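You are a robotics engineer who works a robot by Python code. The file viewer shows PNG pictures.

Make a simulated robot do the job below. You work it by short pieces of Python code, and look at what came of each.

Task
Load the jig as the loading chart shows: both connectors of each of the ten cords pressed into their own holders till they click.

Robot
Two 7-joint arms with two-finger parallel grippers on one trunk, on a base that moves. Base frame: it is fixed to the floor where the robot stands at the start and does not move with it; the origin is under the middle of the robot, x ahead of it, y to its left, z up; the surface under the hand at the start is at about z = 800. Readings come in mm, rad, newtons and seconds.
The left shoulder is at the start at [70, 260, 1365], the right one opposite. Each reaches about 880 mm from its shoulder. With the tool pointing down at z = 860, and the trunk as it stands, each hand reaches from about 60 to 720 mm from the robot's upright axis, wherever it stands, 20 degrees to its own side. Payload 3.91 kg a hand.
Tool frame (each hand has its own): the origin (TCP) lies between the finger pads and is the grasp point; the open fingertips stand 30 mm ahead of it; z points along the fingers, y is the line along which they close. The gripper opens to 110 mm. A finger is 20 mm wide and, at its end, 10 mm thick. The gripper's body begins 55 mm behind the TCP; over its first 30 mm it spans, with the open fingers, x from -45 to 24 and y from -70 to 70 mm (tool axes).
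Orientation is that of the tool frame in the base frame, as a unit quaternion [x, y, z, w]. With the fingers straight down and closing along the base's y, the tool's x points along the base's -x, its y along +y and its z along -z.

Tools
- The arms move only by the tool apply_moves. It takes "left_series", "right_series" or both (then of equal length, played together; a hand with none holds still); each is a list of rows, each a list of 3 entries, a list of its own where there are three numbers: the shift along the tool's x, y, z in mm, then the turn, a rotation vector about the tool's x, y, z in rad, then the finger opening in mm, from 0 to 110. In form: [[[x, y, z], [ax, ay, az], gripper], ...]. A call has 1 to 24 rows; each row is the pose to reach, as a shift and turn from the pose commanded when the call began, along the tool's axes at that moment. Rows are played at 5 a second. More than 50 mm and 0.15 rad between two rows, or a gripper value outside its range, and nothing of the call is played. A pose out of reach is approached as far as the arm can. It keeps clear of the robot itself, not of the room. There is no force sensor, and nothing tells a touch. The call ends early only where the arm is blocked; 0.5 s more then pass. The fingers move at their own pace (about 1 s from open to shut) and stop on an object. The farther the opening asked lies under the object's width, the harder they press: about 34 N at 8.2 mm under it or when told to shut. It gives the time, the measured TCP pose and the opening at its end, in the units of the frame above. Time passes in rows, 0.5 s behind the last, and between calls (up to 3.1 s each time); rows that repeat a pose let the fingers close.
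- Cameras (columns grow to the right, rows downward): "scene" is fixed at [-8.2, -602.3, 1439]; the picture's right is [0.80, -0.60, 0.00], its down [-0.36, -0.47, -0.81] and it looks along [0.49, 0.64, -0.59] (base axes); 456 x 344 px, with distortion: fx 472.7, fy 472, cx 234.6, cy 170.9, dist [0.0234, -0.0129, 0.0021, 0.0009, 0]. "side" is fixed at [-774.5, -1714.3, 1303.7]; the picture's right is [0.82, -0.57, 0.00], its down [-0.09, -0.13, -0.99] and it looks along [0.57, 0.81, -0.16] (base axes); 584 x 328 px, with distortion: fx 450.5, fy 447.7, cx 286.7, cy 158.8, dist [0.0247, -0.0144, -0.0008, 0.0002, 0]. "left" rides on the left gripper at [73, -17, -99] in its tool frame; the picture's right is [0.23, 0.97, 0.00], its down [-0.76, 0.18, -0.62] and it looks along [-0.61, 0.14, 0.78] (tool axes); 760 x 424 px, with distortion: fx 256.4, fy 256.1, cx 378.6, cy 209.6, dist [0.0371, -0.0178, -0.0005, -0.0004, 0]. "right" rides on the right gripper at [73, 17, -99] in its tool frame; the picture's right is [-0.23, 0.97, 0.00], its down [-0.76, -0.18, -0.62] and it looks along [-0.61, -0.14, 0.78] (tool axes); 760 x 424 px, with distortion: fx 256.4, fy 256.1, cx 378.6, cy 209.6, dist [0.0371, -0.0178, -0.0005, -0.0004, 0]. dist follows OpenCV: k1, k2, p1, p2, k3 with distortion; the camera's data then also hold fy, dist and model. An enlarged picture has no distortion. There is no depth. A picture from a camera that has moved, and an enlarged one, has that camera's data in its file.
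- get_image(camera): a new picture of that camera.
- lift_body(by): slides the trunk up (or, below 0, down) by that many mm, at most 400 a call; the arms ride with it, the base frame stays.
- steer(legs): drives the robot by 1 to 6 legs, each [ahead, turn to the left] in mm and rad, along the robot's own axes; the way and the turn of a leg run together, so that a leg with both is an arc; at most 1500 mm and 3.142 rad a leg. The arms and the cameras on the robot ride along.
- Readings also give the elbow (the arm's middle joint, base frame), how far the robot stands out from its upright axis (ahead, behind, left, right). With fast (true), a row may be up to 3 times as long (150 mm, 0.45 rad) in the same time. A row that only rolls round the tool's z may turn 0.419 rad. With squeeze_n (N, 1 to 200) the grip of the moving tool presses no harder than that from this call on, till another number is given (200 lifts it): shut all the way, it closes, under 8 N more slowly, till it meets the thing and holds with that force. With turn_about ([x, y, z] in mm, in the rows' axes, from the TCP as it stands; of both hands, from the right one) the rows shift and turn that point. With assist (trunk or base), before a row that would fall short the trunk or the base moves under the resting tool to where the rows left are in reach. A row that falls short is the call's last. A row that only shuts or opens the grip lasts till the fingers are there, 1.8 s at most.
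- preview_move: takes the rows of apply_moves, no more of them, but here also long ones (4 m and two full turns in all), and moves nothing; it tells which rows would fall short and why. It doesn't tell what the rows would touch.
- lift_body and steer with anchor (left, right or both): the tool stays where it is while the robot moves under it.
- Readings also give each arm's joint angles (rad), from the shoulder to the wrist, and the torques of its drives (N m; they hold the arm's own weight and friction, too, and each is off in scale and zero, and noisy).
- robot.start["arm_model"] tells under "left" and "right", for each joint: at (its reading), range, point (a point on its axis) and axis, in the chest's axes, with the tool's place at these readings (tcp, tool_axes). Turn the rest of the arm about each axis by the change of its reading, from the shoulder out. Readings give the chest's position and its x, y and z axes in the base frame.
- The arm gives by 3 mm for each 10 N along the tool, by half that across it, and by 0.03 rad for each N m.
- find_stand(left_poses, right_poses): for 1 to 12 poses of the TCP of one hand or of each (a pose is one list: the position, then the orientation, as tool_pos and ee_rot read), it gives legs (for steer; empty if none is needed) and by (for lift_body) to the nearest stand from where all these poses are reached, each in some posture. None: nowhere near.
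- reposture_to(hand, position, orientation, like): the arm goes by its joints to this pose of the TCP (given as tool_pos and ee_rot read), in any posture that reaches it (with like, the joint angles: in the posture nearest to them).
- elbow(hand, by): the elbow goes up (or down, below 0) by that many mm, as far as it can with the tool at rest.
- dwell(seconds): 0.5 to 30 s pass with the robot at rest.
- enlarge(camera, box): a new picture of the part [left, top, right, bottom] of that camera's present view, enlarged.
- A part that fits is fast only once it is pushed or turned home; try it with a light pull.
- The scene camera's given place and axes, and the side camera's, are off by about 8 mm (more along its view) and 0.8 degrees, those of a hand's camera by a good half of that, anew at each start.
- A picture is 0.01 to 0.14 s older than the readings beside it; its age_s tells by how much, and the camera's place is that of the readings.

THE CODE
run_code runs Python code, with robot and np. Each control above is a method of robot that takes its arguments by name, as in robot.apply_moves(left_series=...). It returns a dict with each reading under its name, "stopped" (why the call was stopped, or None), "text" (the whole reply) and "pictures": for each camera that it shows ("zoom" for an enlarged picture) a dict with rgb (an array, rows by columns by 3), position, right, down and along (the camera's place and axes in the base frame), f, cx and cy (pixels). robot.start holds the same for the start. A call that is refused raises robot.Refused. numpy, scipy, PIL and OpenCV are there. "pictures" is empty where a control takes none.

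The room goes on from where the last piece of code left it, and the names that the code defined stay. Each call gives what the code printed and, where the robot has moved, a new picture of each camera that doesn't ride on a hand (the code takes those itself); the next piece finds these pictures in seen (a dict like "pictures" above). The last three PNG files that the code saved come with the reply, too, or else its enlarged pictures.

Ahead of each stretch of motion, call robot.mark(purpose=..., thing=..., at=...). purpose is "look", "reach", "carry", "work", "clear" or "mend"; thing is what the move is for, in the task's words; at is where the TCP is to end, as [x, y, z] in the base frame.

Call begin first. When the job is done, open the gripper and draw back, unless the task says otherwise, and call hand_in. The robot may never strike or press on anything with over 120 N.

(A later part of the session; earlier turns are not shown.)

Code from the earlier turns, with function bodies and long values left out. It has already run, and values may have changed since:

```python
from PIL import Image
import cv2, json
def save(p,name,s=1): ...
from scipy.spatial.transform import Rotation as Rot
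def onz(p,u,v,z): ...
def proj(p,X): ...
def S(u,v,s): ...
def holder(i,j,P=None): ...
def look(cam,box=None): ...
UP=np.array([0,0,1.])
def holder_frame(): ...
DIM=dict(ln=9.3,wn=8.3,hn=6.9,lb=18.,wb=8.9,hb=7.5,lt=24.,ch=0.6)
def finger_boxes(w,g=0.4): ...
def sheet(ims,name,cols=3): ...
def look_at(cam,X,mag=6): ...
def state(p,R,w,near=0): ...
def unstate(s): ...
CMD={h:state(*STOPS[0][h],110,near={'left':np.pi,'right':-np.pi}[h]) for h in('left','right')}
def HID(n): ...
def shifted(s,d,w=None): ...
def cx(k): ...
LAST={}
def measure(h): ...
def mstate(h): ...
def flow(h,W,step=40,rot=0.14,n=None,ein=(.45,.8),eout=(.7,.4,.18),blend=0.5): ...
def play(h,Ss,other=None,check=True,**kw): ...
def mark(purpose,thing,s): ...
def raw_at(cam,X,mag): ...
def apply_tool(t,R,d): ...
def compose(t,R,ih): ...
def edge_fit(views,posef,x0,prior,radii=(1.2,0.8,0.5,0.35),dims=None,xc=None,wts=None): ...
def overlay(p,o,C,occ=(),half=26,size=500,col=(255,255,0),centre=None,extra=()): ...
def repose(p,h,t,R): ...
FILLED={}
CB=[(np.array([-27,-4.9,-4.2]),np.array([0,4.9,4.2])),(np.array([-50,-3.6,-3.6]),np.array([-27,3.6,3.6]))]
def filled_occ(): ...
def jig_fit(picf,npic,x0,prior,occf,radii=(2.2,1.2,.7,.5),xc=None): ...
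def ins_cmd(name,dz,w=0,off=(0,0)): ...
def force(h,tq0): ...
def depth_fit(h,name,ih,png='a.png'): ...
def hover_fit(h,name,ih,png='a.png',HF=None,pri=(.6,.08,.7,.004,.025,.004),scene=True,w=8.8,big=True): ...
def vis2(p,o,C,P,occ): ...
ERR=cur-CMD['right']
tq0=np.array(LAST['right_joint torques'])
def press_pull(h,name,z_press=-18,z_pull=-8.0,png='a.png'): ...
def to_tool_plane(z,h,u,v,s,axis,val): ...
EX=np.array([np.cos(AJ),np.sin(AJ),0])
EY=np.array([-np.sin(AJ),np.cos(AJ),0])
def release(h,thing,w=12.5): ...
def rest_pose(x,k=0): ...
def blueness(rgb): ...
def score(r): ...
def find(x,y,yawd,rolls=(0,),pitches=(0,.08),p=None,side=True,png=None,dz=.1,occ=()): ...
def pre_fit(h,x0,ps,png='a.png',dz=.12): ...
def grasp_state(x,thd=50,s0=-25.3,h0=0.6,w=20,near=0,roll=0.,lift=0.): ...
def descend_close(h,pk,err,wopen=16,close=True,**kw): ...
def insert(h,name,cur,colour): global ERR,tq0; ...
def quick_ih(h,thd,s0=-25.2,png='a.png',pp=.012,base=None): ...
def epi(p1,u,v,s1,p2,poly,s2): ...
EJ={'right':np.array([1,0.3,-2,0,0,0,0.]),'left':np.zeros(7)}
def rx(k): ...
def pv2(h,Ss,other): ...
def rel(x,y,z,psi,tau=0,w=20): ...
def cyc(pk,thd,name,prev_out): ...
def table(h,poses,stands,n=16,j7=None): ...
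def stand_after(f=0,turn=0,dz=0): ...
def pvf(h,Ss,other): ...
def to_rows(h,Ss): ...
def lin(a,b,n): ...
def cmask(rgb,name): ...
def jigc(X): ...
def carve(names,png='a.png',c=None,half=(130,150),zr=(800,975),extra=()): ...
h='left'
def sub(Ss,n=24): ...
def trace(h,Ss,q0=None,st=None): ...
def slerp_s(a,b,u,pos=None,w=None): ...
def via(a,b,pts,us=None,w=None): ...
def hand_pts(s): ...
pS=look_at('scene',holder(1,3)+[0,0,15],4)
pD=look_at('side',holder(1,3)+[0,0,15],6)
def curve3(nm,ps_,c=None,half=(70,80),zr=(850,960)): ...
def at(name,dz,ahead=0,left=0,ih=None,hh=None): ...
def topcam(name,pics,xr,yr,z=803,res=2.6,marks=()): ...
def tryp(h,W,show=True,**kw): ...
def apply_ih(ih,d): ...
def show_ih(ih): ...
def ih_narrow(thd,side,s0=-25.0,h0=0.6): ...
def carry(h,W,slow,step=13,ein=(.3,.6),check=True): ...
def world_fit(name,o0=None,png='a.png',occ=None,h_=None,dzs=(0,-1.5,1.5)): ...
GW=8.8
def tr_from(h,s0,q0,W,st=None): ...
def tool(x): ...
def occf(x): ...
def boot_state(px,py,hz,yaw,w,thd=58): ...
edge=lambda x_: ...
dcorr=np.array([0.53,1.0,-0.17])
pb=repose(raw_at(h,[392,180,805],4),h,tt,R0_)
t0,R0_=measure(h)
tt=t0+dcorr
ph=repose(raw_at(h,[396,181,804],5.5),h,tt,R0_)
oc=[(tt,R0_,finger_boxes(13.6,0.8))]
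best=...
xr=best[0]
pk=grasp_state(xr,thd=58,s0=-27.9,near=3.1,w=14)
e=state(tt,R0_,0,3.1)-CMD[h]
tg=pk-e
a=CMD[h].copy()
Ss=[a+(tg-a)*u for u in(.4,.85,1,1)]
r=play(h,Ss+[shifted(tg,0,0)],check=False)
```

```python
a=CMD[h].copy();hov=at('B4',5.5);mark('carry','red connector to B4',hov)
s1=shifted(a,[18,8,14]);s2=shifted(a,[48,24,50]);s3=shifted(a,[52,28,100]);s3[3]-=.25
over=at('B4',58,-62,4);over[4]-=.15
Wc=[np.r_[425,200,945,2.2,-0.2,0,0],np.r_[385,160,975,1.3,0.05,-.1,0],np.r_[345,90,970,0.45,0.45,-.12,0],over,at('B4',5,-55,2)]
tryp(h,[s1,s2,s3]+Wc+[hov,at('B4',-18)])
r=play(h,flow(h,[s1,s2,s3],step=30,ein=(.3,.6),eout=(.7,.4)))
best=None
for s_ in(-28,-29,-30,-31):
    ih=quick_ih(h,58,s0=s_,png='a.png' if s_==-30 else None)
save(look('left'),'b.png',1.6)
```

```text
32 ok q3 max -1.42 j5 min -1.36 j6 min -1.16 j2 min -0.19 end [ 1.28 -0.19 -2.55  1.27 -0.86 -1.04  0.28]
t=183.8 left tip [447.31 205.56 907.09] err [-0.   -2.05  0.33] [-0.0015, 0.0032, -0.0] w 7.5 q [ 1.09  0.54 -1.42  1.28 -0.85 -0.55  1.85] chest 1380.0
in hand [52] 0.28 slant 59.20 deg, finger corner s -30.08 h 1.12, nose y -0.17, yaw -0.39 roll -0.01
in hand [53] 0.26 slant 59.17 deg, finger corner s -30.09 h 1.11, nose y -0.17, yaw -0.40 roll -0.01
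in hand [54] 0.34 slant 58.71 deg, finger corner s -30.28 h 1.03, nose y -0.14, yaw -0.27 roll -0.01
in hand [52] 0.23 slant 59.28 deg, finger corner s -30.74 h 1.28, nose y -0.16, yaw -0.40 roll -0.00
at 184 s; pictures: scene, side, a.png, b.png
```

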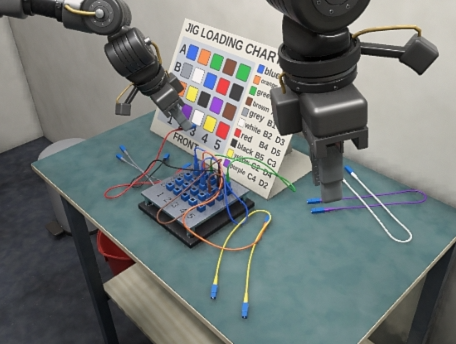

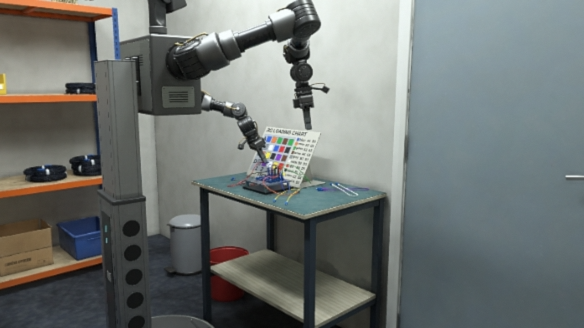

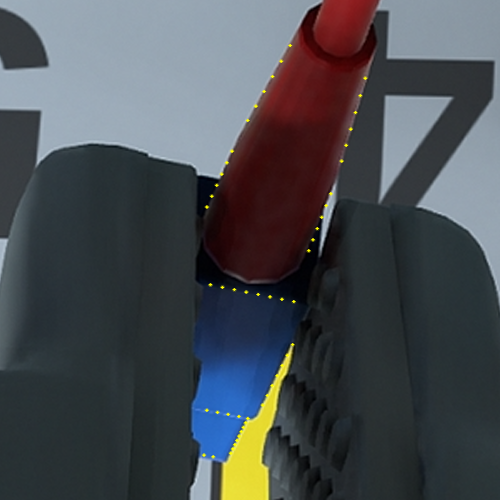

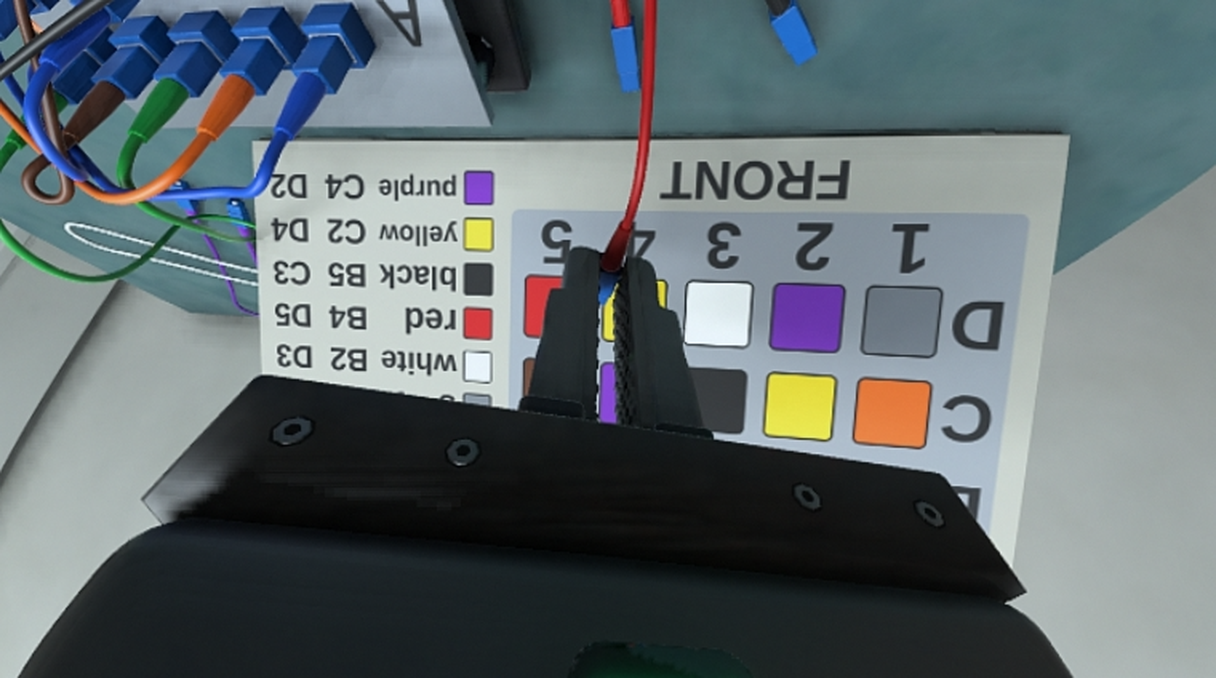

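```python
IH=quick_ih(h,59,s0=-30.3,png=None);EJ['left']=np.array([0.8,-0.3,-1.6,0,0,0,0])
hov=at('B4',5.5,0,0.5);over=at('B4',58,-62,4);over[4]-=.15
Wc=[np.r_[425,200,945,2.2,-0.2,0,0],np.r_[385,160,975,1.3,0.05,-.1,0],np.r_[345,90,970,0.45,0.45,-.12,0],over,at('B4',5.5,-52,2)]
r=carry(h,Wc,[at('B4',5,-25,1.5),hov],ein=(.4,.8))
IH,cur=hover_fit(h,'B4',IH);save(look_at('scene',holder(1,2)+[0,0,25],3.5),'c.png',2.2)
```

```text
in hand [54] 0.28 slant 59.25 deg, finger corner s -30.48 h 1.14, nose y -0.19, yaw -0.41 roll -0.00
33 rows; q3 max -1.43 j5 min -1.39 j6 min -1.22
t=191.4 left tip [392.67  39.11 889.46] err [ 0.8  -1.22  1.86] [0.0014, 0.0052, -0.0022] w 7.5 q [ 1.28 -0.09 -2.37  1.36 -0.9  -1.18  0.16] chest 1377.1
tool corr [-0.38 -0.23 -0.3 ] [0.0002, -0.0007, -0.0002] [67, 3] 0.34
in hand d [-0.11  0.05 -0.16] [-0.001, -0.021, 0.009] depth 0.30 [52, 40, 42] 0.4 slant 60.48 deg, finger corner s -30.42 h 1.52, nose y 0.04, yaw 0.10 roll 0.07
NOSE from B4 ahead -0.53 left -0.89 up 8.53 | tilt about ahead -0.011 left 0.015 up 0.002
at 191 s; pictures: scene, side, a.png, b.png, c.png
```

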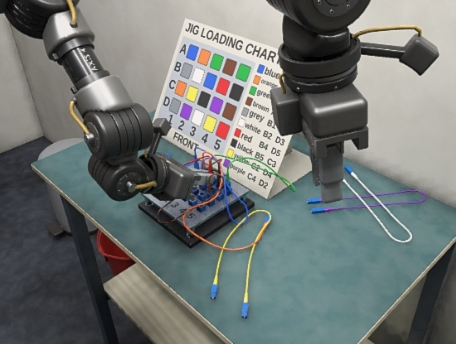

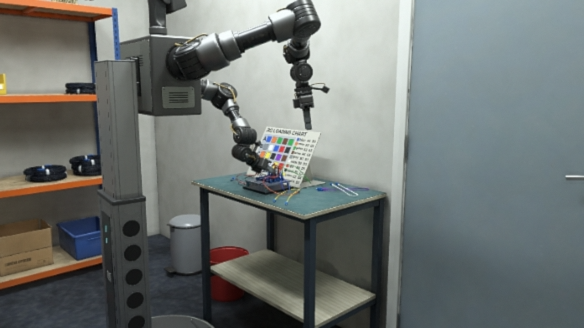

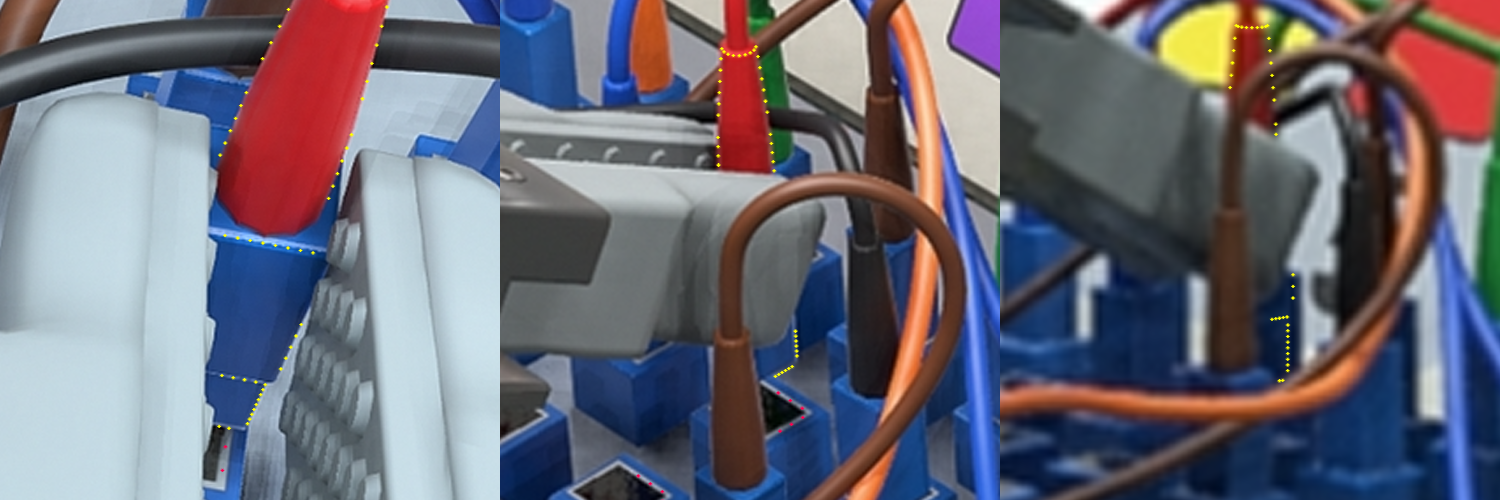

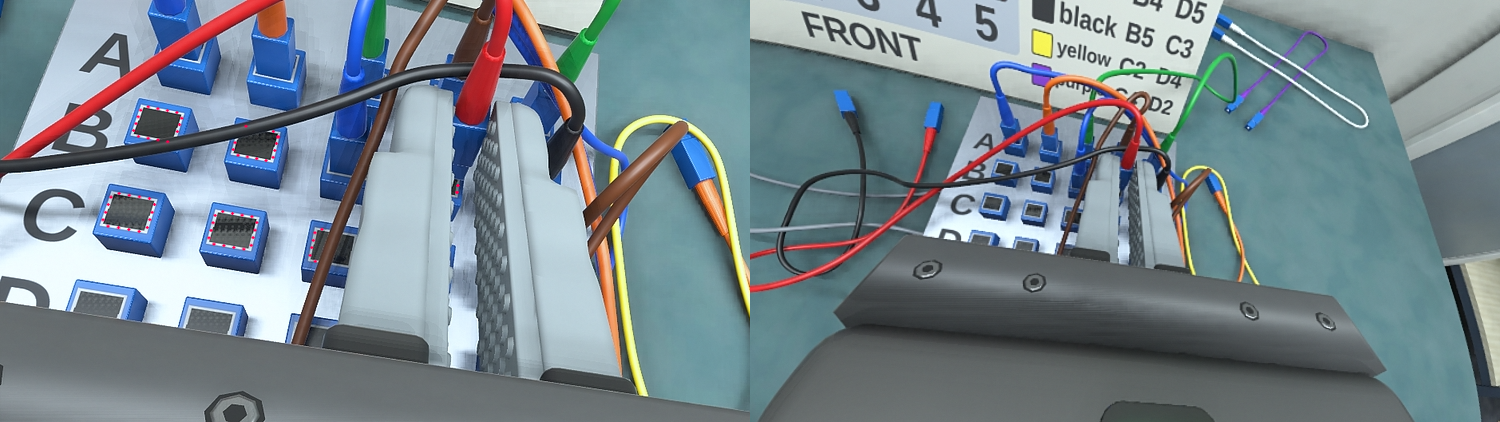

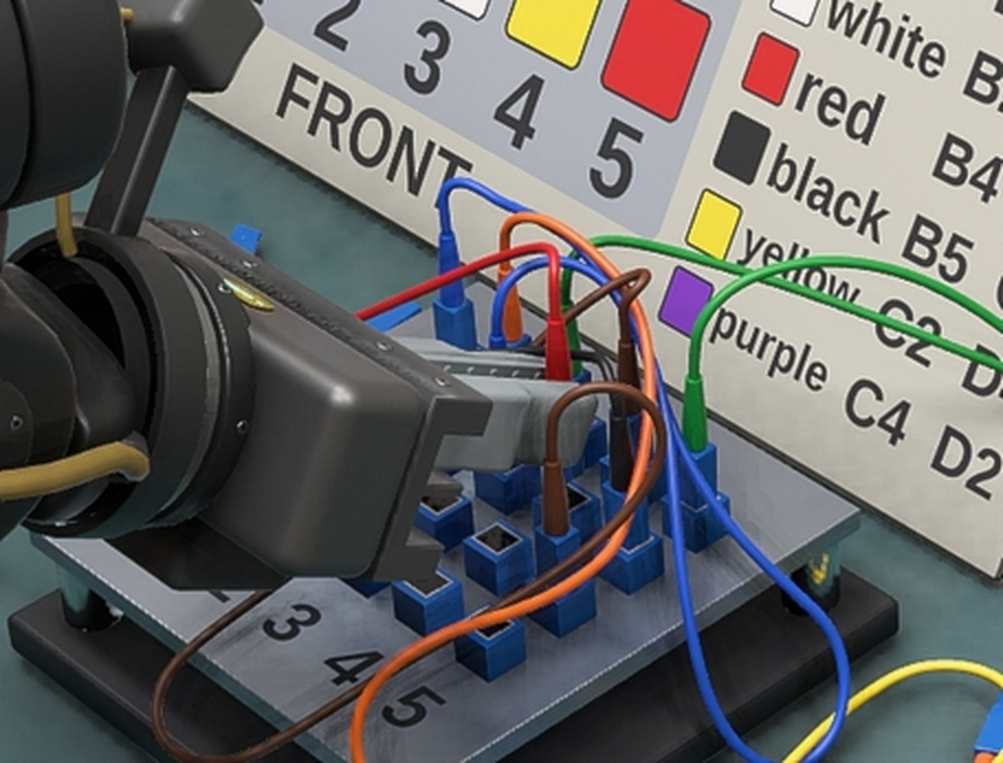

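```python
def insert(h,name,cur,colour):
    global ERR,tq0
    ERR=cur-CMD[h];ERR[6]=0;mark('work','%s connector into %s'%(colour,name),ins_cmd(name,-10))
    tq0=np.array(LAST[h+'_joint torques']);t,R=unstate(cur);z0=compose(t,R,IH)[0][2]-holder(0,0)[2]
    zs=([z0-0.45*(z0-1)] if z0>3 else [])+[min(1.2,z0),-0.8,-2.8,-4.5]
    play(h,[ins_cmd(name,z) for z in zs],check=False);print('force',force(h,tq0))
    d,c=depth_fit(h,name,IH,'b.png')
    if d[2]>-1.7 or np.hypot(d[0],d[1])>0.8: print('NOT ENTERED');return False
    k=float(np.clip(ERR[2]+1.5,0,3.5));d,c=press_pull(h,name,-18+.3*k,-8+.7*k)
    if d[2]<-9.7: FILLED[name]=colour;print('SEATED',name)
    return d[2]<-9.7
print(insert(h,'B4',cur,'red'))
topcam('c.png',[look('left'),look('left',[0,40,260,330])],(220,480),(90,400),res=3.2)
```

```text
t=192.8 left tip [393.32  38.74 878.26] err [ 1.34 -2.26  3.74] [-0.0061, 0.0117, -0.0049] w 7.5 q [ 1.23 -0.06 -2.35  1.33 -0.77 -1.23  0.  ] chest 1376.6
force [-2.77 -0.61 -5.59]
nose from B4 ahead -0.17 left 0.02 up -2.71 | tilt -0.003 -0.005 -0.007 [78, 3] 0.32 lag [-0.29  0.06  1.78]
t=194.8 left tip [392.34  38.84 872.07] err [ 0.36 -2.16 -0.92] [-0.0068, -0.0077, -0.0029] w 7.5 q [ 1.23 -0.07 -2.36  1.32 -0.76 -1.21 -0.01] chest 1376.8
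force [ 4.1  -1.41  6.55]
nose from B4 ahead -0.29 left -0.01 up -9.06 | tilt -0.001 0.014 -0.008 [85, 4] 0.33 lag [ 0.01  0.03 -2.99]
False
at 195 s; pictures: scene, side, b.png, a.png, c.png
```

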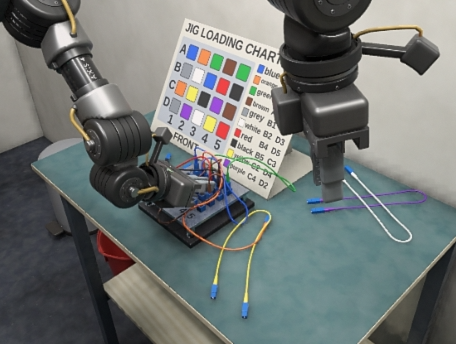

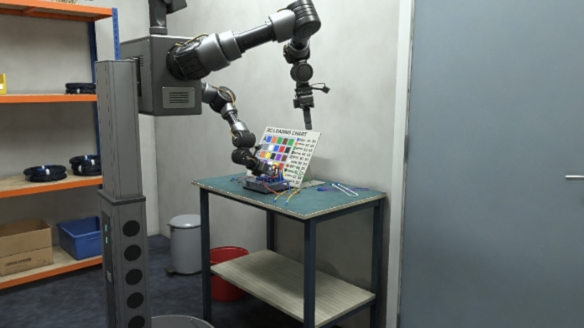

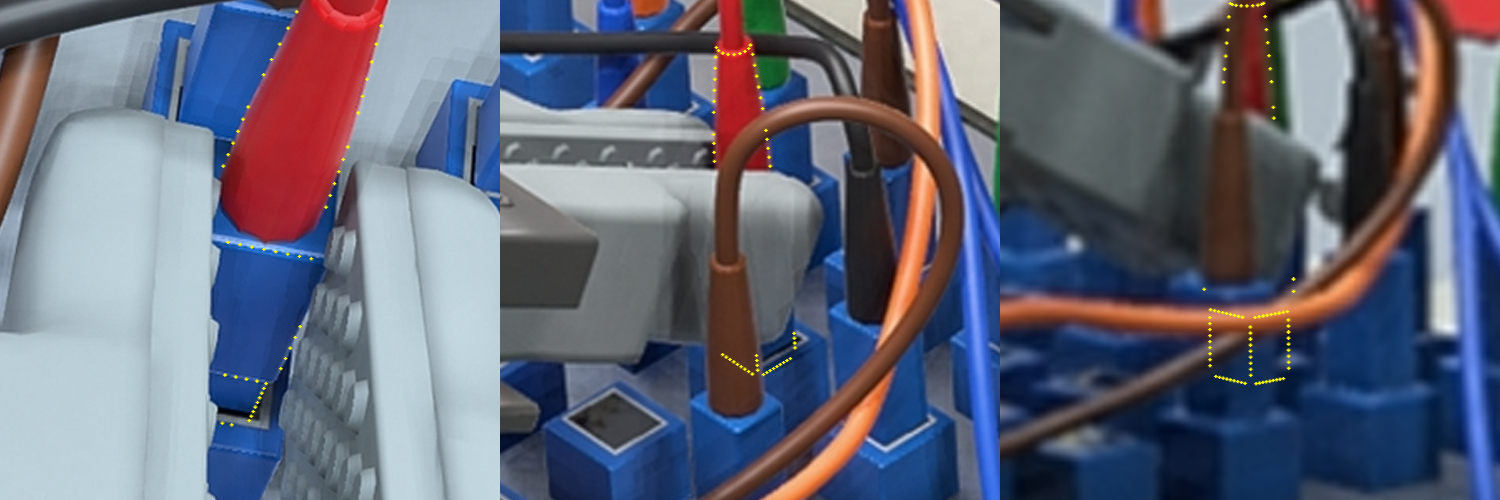

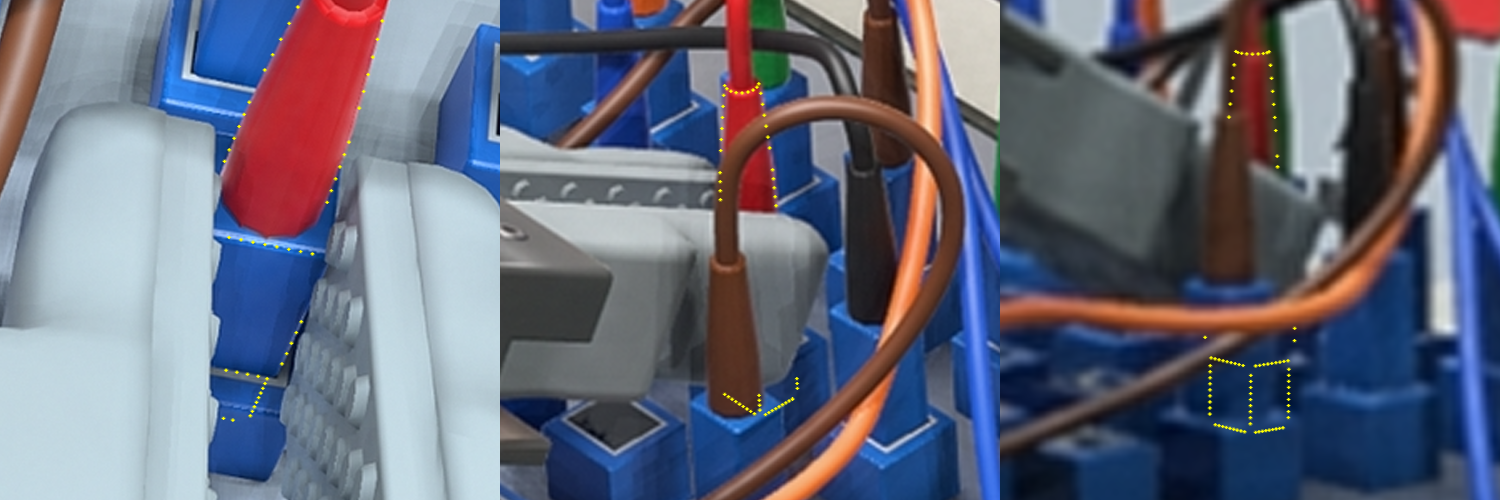

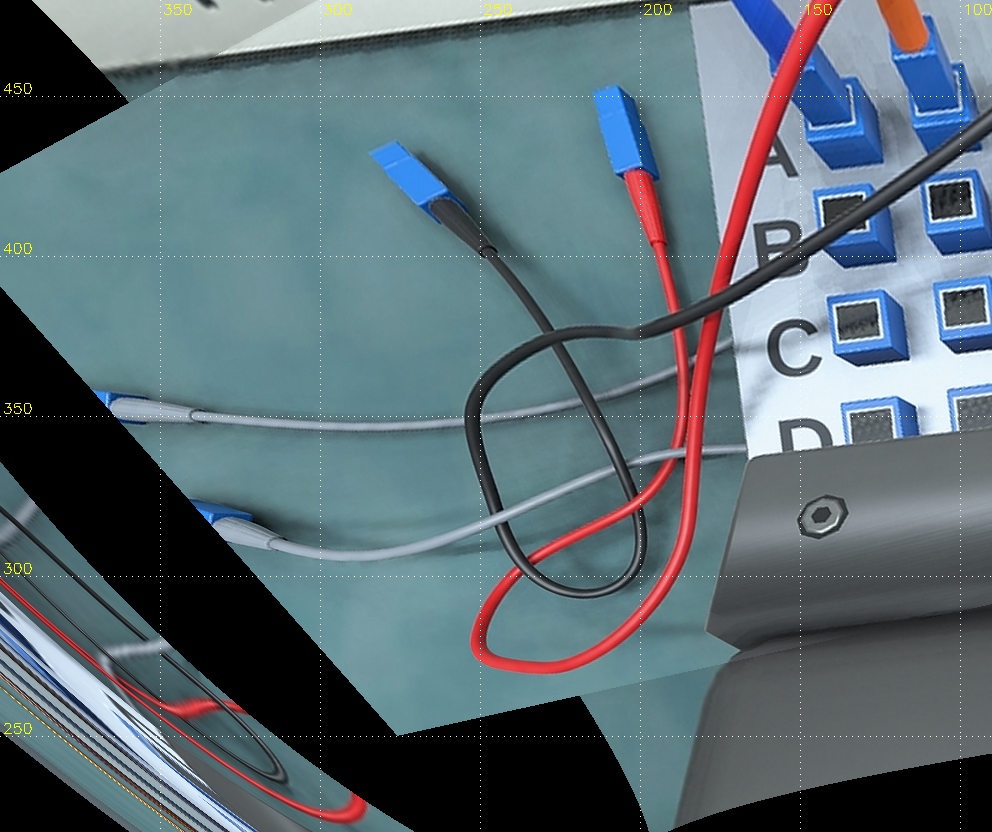

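```python
HB=[(np.array([-6.6,-7.3,-13.]),np.array([6.6,7.3,0.]))]
def tool_by_jig(h,c=None,w=None):
    t0,R0_=measure(h);z=raw_at(h,holder(1.5,1.5) if c is None else c,2.4)
    def occf(x): return [(*apply_tool(t0,R0_,x),finger_boxes(w or GW,1.0))]+filled_occ()
    best=None
    for d in([0,0,0],[1.5,0,0],[-1.5,0,0],[0,1.5,0],[0,-1.5,0]):
        r=jig_fit(lambda x,k:repose(z,h,*apply_tool(t0,R0_,x)),1,list(d)+[0,0,0],np.array([1.2,1.2,1.,.003,.003,.003]),occf)
        if best is None or sum(r[1])/(r[2]+.3)>sum(best[1])/(best[2]+.3): best=r
    return apply_tool(t0,R0_,best[0]),best
def seat_fit(name,h=None,tR=None,cams=('scene',),w=None,size=420):
    H=holder(*HID(name));C0=holder_frame();oc=[(holder(*HID(n))-[0,0,10],C0,CB) for n in FILLED if n!=name]+[(H,np.stack([EX,EY,UP],1),HB)]
    if h: oc.append((*tR,finger_boxes(w or GW,0.3)))
    ps=[repose(raw_at(h,H+[0,0,16],5.2),h,*tR) if c==h else look_at(c,H+[0,0,15]) for c in cams];out=[];ims=[]
    for p in ps:
        best=None
        for dz in(-11.5,-10.3,-9,-7.5):
            r=edge_fit([(p,oc)],lambda x,k:(H+x[0]*EX+x[1]*EY+x[2]*UP,Rot.from_rotvec(x[3:6]).as_matrix()@C0),[0,0,dz,0,0,0],np.array([.12,.12,3,.01,.01,.01]),radii=(.8,.5,.35,.25),xc=np.r_[0,0,dz,0,0,0])
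            if best is None or score(r)>score(best): best=r
        x=best[0];out.append((round(float(x[2]),2),best[2][0],round(best[3],2)));ims.append(overlay(p,H+x[0]*EX+x[1]*EY+x[2]*UP,Rot.from_rotvec(x[3:6]).as_matrix()@C0,oc,half=26,size=size,centre=H+[0,0,17]))
    print(name,out);return ims
tR,b=tool_by_jig('left');print(b[0][:3],b[1],b[2]);ims=[]
for n in('B4','B3','A2'): ims.append(np.vstack(seat_fit(n,'left',tR,('left','scene'))))
sheet(ims,'a.png')
```

```text
[ 0.17  0.71 -0.83] [87] 0.3857947280585244
B4 [(-9.2, 36, 0.24), (-9.43, 29, 0.47)]
B3 [(-8.11, 89, 0.38), (-7.67, 32, 0.48)]
A2 [(-10.39, 70, 0.35), (-8.87, 45, 0.39)]
at 195 s; pictures: a.png
```

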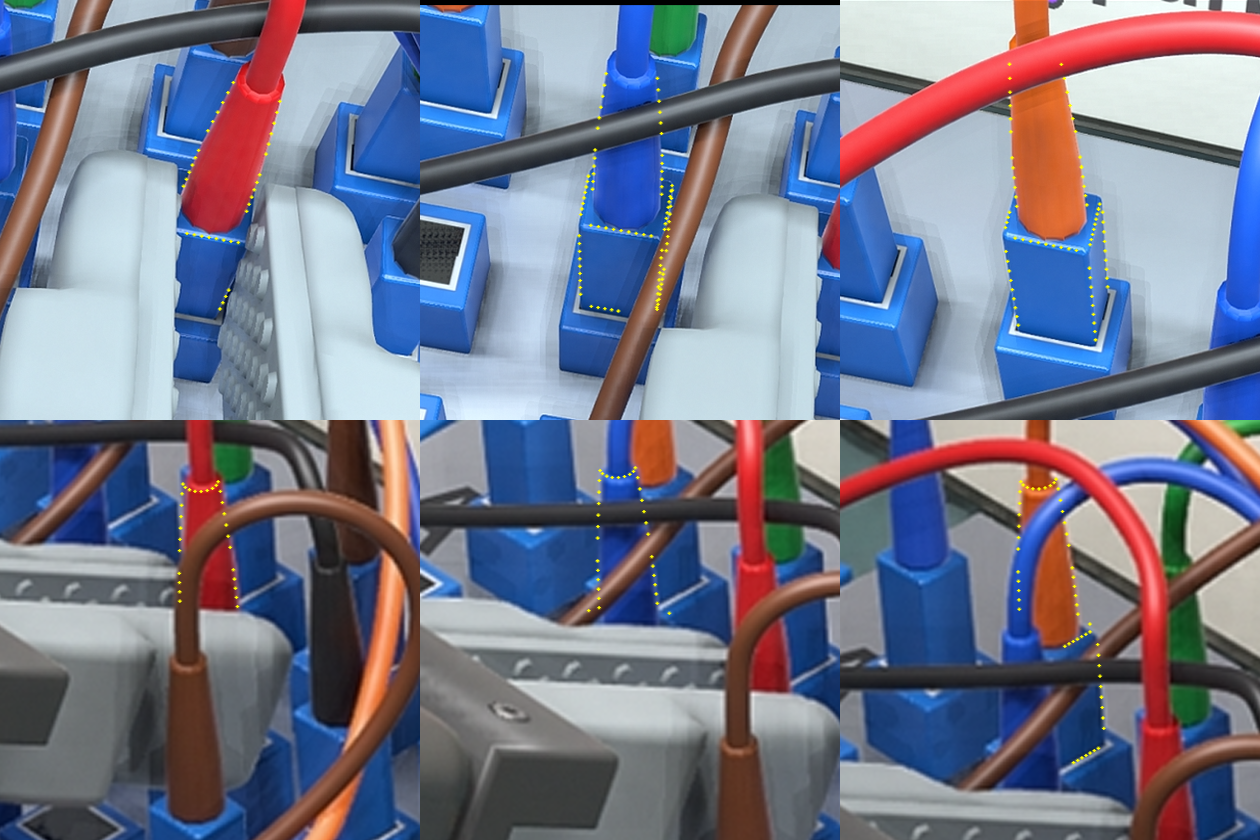

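```python
def rulers(names,png='a.png',cam='scene',tR=None,k=26):
    ims=[];C0=holder_frame()
    for n in names:
        H=holder(*HID(n));X=H+[0,0,38.7];p=look_at(cam,X) if tR is None else repose(raw_at(cam,X,5.5),cam,*tR)
        v=p['position']-X;v[2]=0;v/=np.linalg.norm(v);sd=np.cross(UP,v);g=np.mgrid[-7:7:1/k,-6:6:1/k];P=(X+2.0*v)[None]+g[1].reshape(-1,1)*sd-g[0].reshape(-1,1)*UP
        uv=proj(p,P).astype(np.float32).reshape(g.shape[1:]+(2,));im=cv2.remap(p['rgb'],uv[...,0],uv[...,1],cv2.INTER_CUBIC)
        for z in range(-3,4): r=int((7-z)*k);im[r,:(70 if z==0 else 35)]=(255,255,0);im[r,-(70 if z==0 else 35):]=(255,255,0)
        cv2.putText(im,n,(4,24),0,.9,(255,255,255),2);ims.append(im)
    while len(ims)%5: ims.append(ims[0]*0)
    Image.fromarray(np.vstack([np.hstack(ims[i:i+5]) for i in range(0,len(ims),5)])).save(png)
rulers(['A1','A2','A3','A4','A5','B3','B4','B5','C5']);print(DIM)
```

```text
{'ln': 9.05, 'wn': np.float64(7.978449597296183), 'hn': 6.4, 'lb': 17.8, 'wb': np.float64(8.724838905105768), 'hb': np.float64(7.565900002999373), 'lt': 22.1, 'ch': 0.6, 'r0': np.float64(3.6037508404945715), 'r1': np.float64(3.2285553805575185), 'r2': 2.15, 'lm': 10.0}
at 195 s; pictures: a.png
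```

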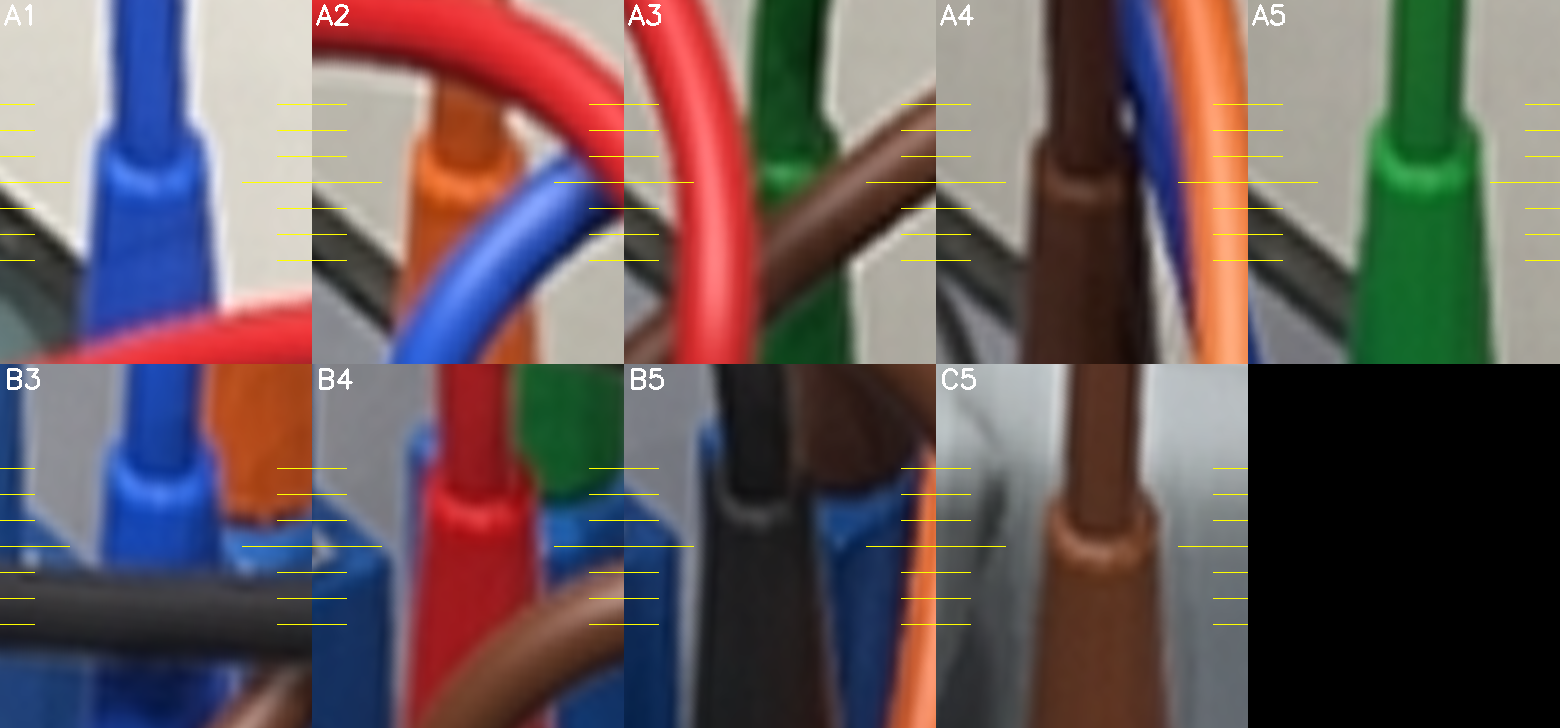

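```python
def rulers(names,png='a.png',cam='scene',tR=None,k=26,pic=None,zc=38.7,front=2.0,ret=False):
    ims=[];C0=holder_frame()
    for n in names:
        H=holder(*HID(n));X=H+[0,0,zc];p=pic if pic is not None else look_at(cam,X) if tR is None else repose(raw_at(cam,X,5.5),cam,*tR)
        v=p['position']-X;v[2]=0;v/=np.linalg.norm(v);sd=np.cross(UP,v);g=np.mgrid[-7:7:1/k,-6:6:1/k];P=(X+front*v)[None]+g[1].reshape(-1,1)*sd-g[0].reshape(-1,1)*UP
        uv=proj(p,P).astype(np.float32).reshape(g.shape[1:]+(2,));im=cv2.remap(p['rgb'],uv[...,0],uv[...,1],cv2.INTER_CUBIC)
        for z in range(-3,4): r=int((7-z)*k);im[r,:(70 if z==0 else 35)]=(255,255,0);im[r,-(70 if z==0 else 35):]=(255,255,0)
        im[-30:,6*k]=(255,255,0);cv2.putText(im,n,(4,24),0,.9,(255,255,255),2);ims.append(im)
    while len(ims)%5: ims.append(ims[0]*0)
    im=np.vstack([np.hstack(ims[i:i+5]) for i in range(0,len(ims),5)])
    if ret: return im
    Image.fromarray(im).save(png)
rulers(['A1','A2','A3','A5','B3'],'a.png',pic=pS)
Image.fromarray(np.vstack([rulers(['A1','A2','A3','A5','B3'],pic=pD,ret=True),rulers(['A5','B3','B4','B5','C5'],cam='side',ret=True)])).save('b.png')
Image.fromarray(np.vstack([rulers(['A1','A2','A5','B3','B5'],cam='left',tR=tR,ret=True)])).save('c.png')
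```

```text
at 195 s; pictures: a.png, b.png, c.png
```

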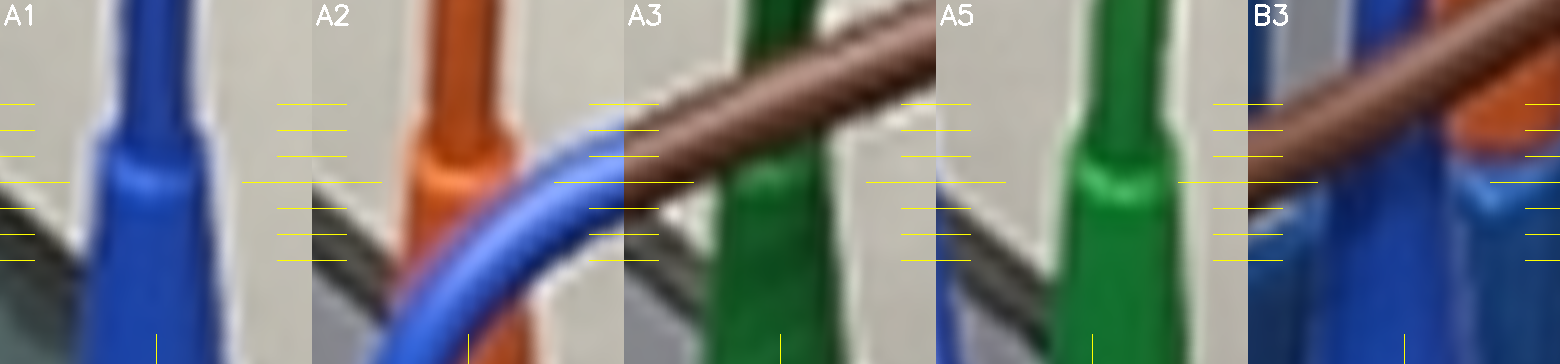

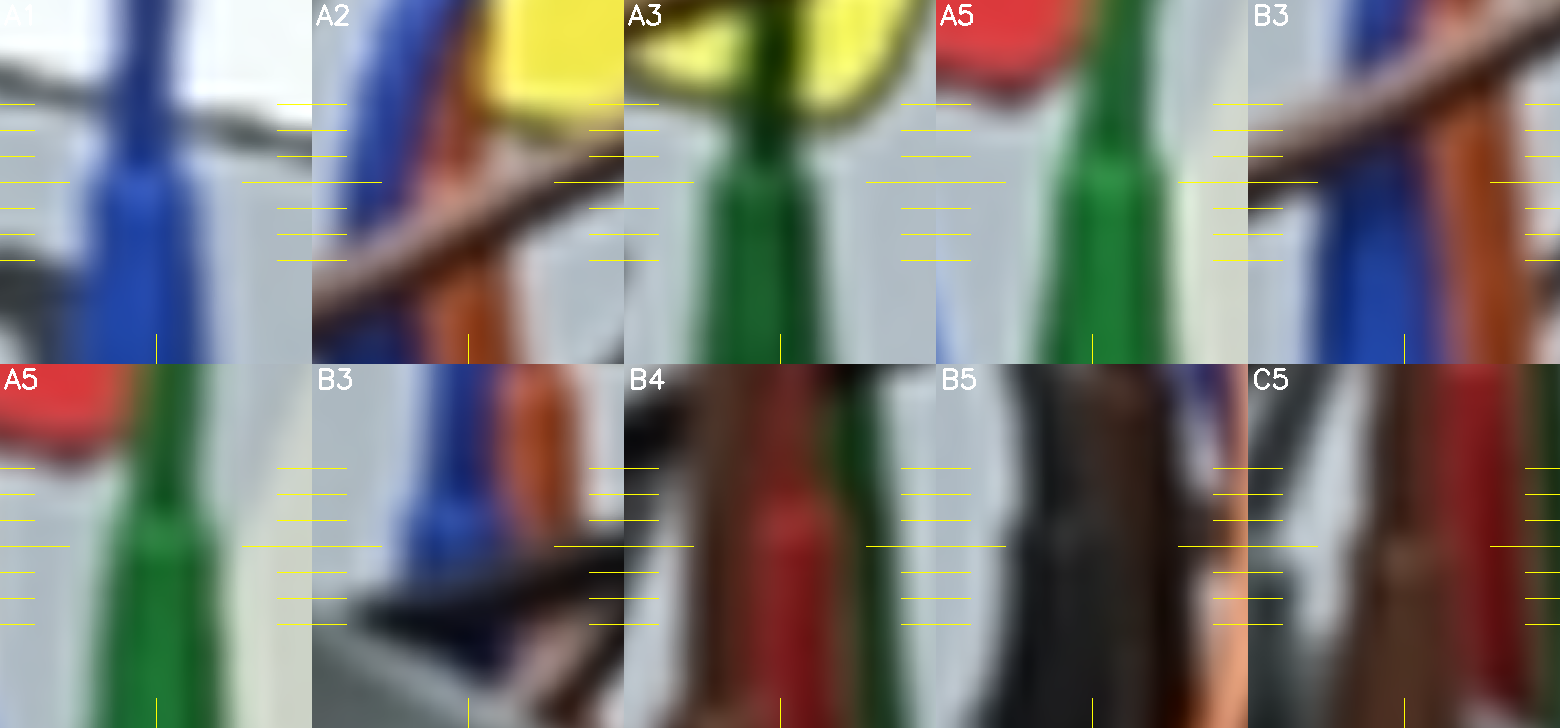

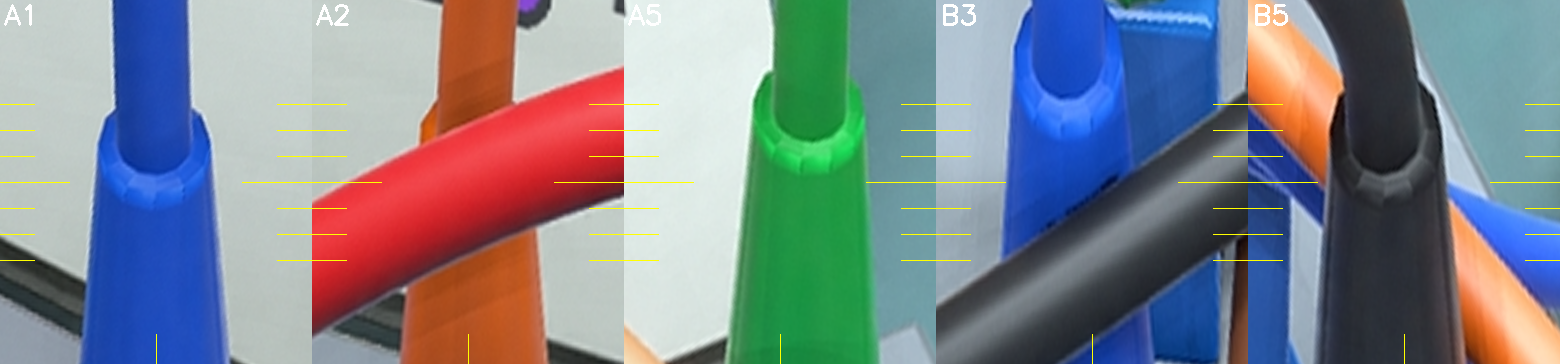

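```python
print(CMD[h][:3],mstate(h)[:3]);s=shifted(CMD[h],[0,0,2.2]);r=play(h,[s,s],check=False);print('force',force(h,tq0));d,c=depth_fit(h,'B4',IH,'a.png')
Image.fromarray(np.vstack([rulers(['A5','B3','B4','B5','C5'],ret=True),rulers(['A5','B3','B4','B5','C5'],cam='side',ret=True)])).save('b.png')
```

```text
[391.98  41.   872.99] [392.34  38.84 872.07]
t=195.4 left tip [392.22  39.66 873.82] err [ 0.24 -1.34 -1.37] [-0.0075, -0.0071, -0.0032] w 7.5 q [ 1.23 -0.06 -2.35  1.33 -0.76 -1.21 -0.  ] chest 1377.0
force [ 6.31 -0.79  5.51]
nose from B4 ahead -0.27 left 0.00 up -6.74 | tilt -0.001 0.014 -0.008 [84, 3] 0.28 lag [ 0.02  0.05 -2.87]
at 195 s; pictures: scene, side, a.png, b.png
```

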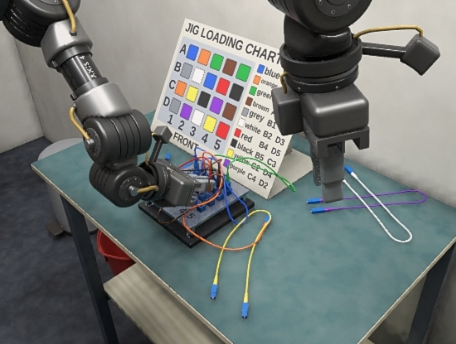

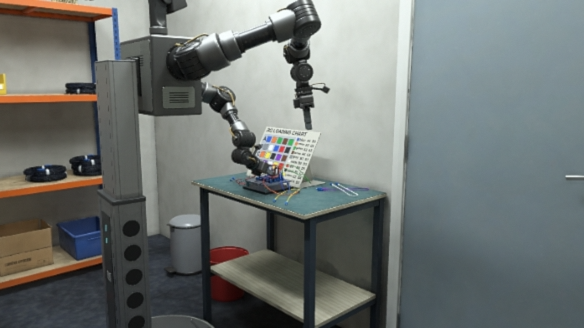

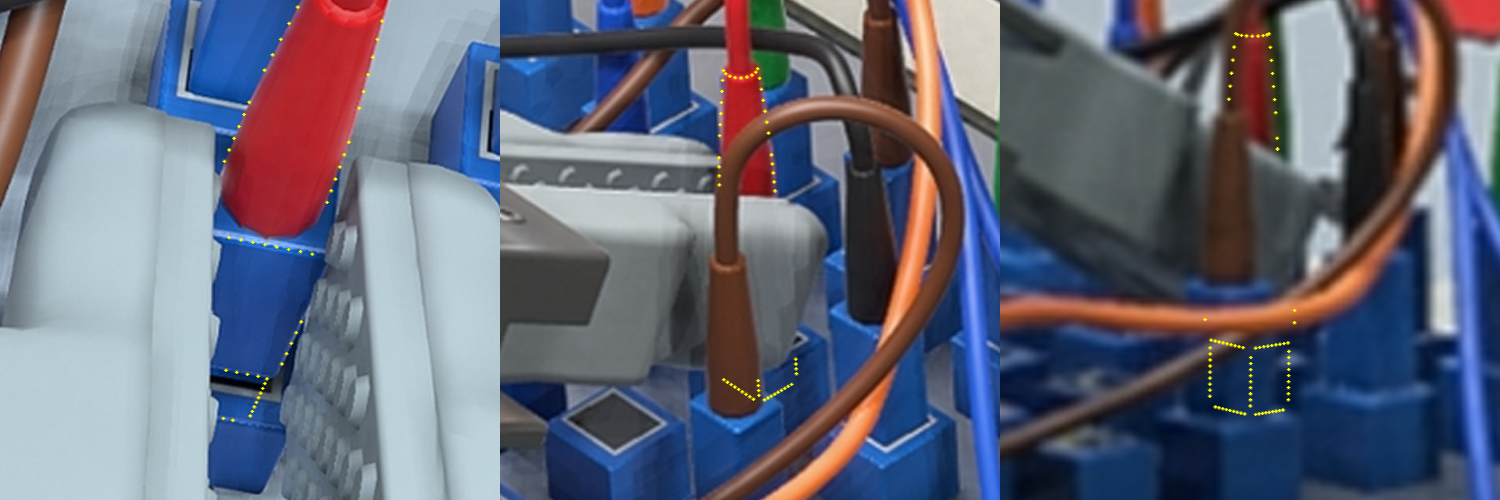

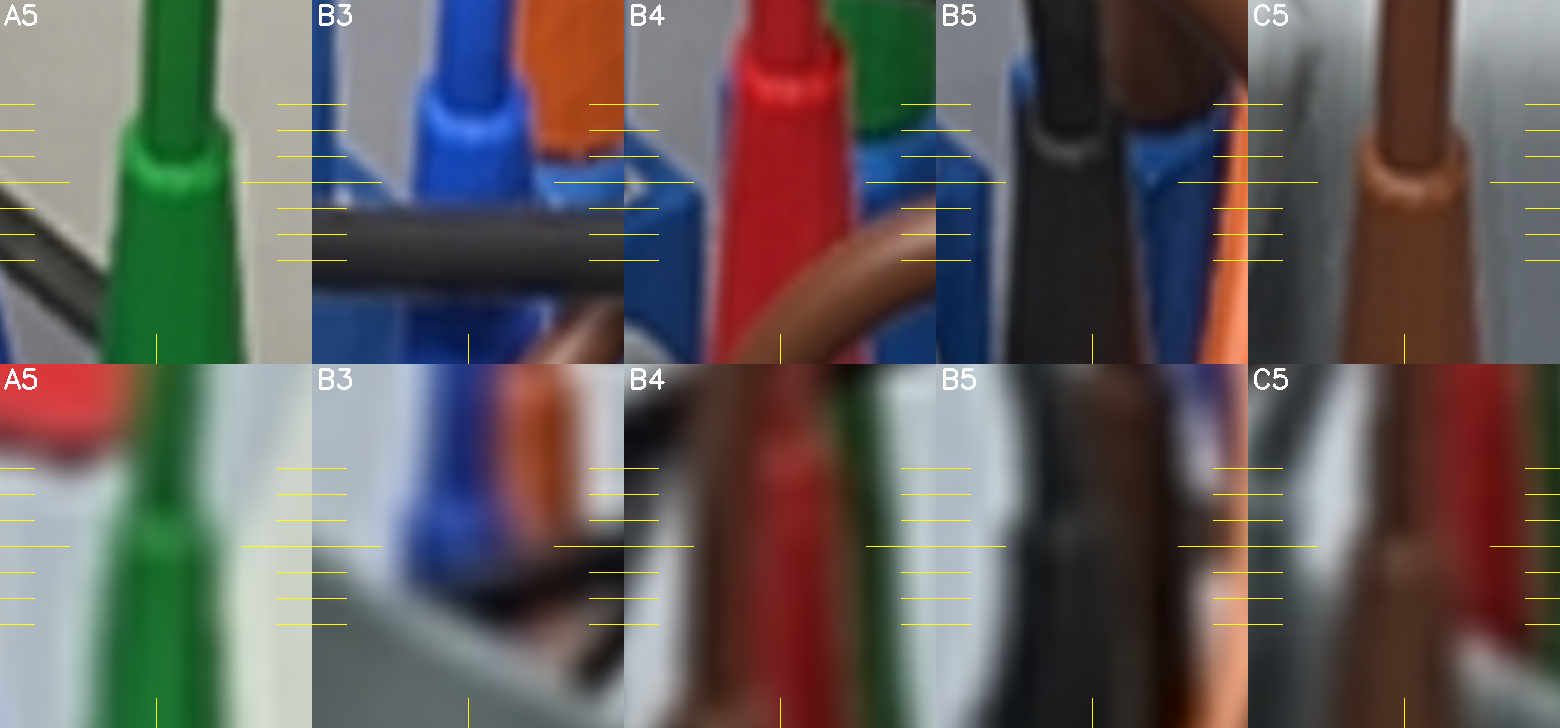

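```python
mark('work','red connector into B4 (press home again)',ins_cmd('B4',-10))
LOG=[]
def probe(h,name,zs,tag='',dt=0):
    Ss=[ins_cmd(name,z) for z in zs]
    for s,z in zip(Ss,zs): s[4]-=dt*max(0,-z-10)
    r=play(h,Ss,check=False);F=force(h,tq0);d,c=depth_fit(h,name,IH,'a.png');LOG.append((zs[-1],round(float(d[2]),2),np.round(F,1).tolist()));print('>>',LOG[-1]);return d
probe(h,'B4',[-1,3,5]);probe(h,'B4',[2,-1,-4,-7]);probe(h,'B4',[-9,-10.5]);probe(h,'B4',[-12,-13]);probe(h,'B4',[-15,-16],dt=.002)
print(LOG)
```

```text
t=196.4 left tip [393.21  39.58 885.08] err [ 1.23 -1.42  1.05] [-0.0055, 0.0049, -0.0009] w 7.5 q [ 1.24 -0.05 -2.32  1.36 -0.8  -1.24  0.  ] chest 1377.1
nose from B4 ahead -0.24 left 0.87 up 4.17 | tilt 0.001 0.001 -0.006 [72, 7] 0.42 lag [-0.32  0.84 -0.83]
>> (5, 4.17, [-0.1, -1.8, 0.4])
t=198.7 left tip [392.2   37.84 877.5 ] err [ 0.22 -3.16  5.47] [-0.0049, 0.0123, -0.0041] w 7.5 q [ 1.23 -0.06 -2.35  1.33 -0.76 -1.23 -0.01] chest 1376.9
nose from B4 ahead -0.66 left 0.25 up -4.03 | tilt -0.002 -0.006 -0.007 [86, 4] 0.33 lag [-0.82  0.2   2.96]
>> (-7, -4.03, [2.5, -0.4, -8.6])
t=199.4 left tip [392.01  39.91 873.43] err [ 0.03 -1.09  4.9 ] [-0.0069, 0.0121, -0.0007] w 7.5 q [ 1.22 -0.07 -2.37  1.32 -0.75 -1.23 -0.01] chest 1376.8
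nose from B4 ahead -0.57 left 0.22 up -7.97 | tilt 0.000 -0.006 -0.007 [86, 5] 0.3 lag [-0.73  0.14  2.51]
>> (-10.5, -7.97, [-1.0, -0.0, -8.4])
t=200.0 left tip [391.52  39.81 870.66] err [-0.46 -1.19  4.63] [-0.0066, 0.0159, -0.0029] w 7.5 q [ 1.22 -0.07 -2.38  1.31 -0.74 -1.23 -0.01] chest 1376.8
nose from B4 ahead -0.52 left 0.21 up -9.60 | tilt -0.002 -0.009 -0.008 [87, 5] 0.31 lag [-0.74  0.19  3.38]
>> (-13, -9.6, [-0.6, 0.3, -10.4])
t=200.7 left tip [391.97  39.58 871.  ] err [-0.01 -1.42  7.97] [-0.0038, 0.0298, -0.0027] w 7.5 q [ 1.22 -0.08 -2.37  1.3  -0.73 -1.22 -0.01] chest 1378.5
nose from B4 ahead -0.50 left 0.10 up -10.21 | tilt -0.002 -0.010 -0.004 [90, 5] 0.33 lag [-0.73  0.06  5.76]
>> (-16, -10.21, [-3.5, 0.2, -16.1])
[(5, 4.17, [-0.1, -1.8, 0.4]), (-7, -4.03, [2.5, -0.4, -8.6]), (-10.5, -7.97, [-1.0, -0.0, -8.4]), (-13, -9.6, [-0.6, 0.3, -10.4]), (-16, -10.21, [-3.5, 0.2, -16.1])]
at 201 s; pictures: scene, side, a.png
```

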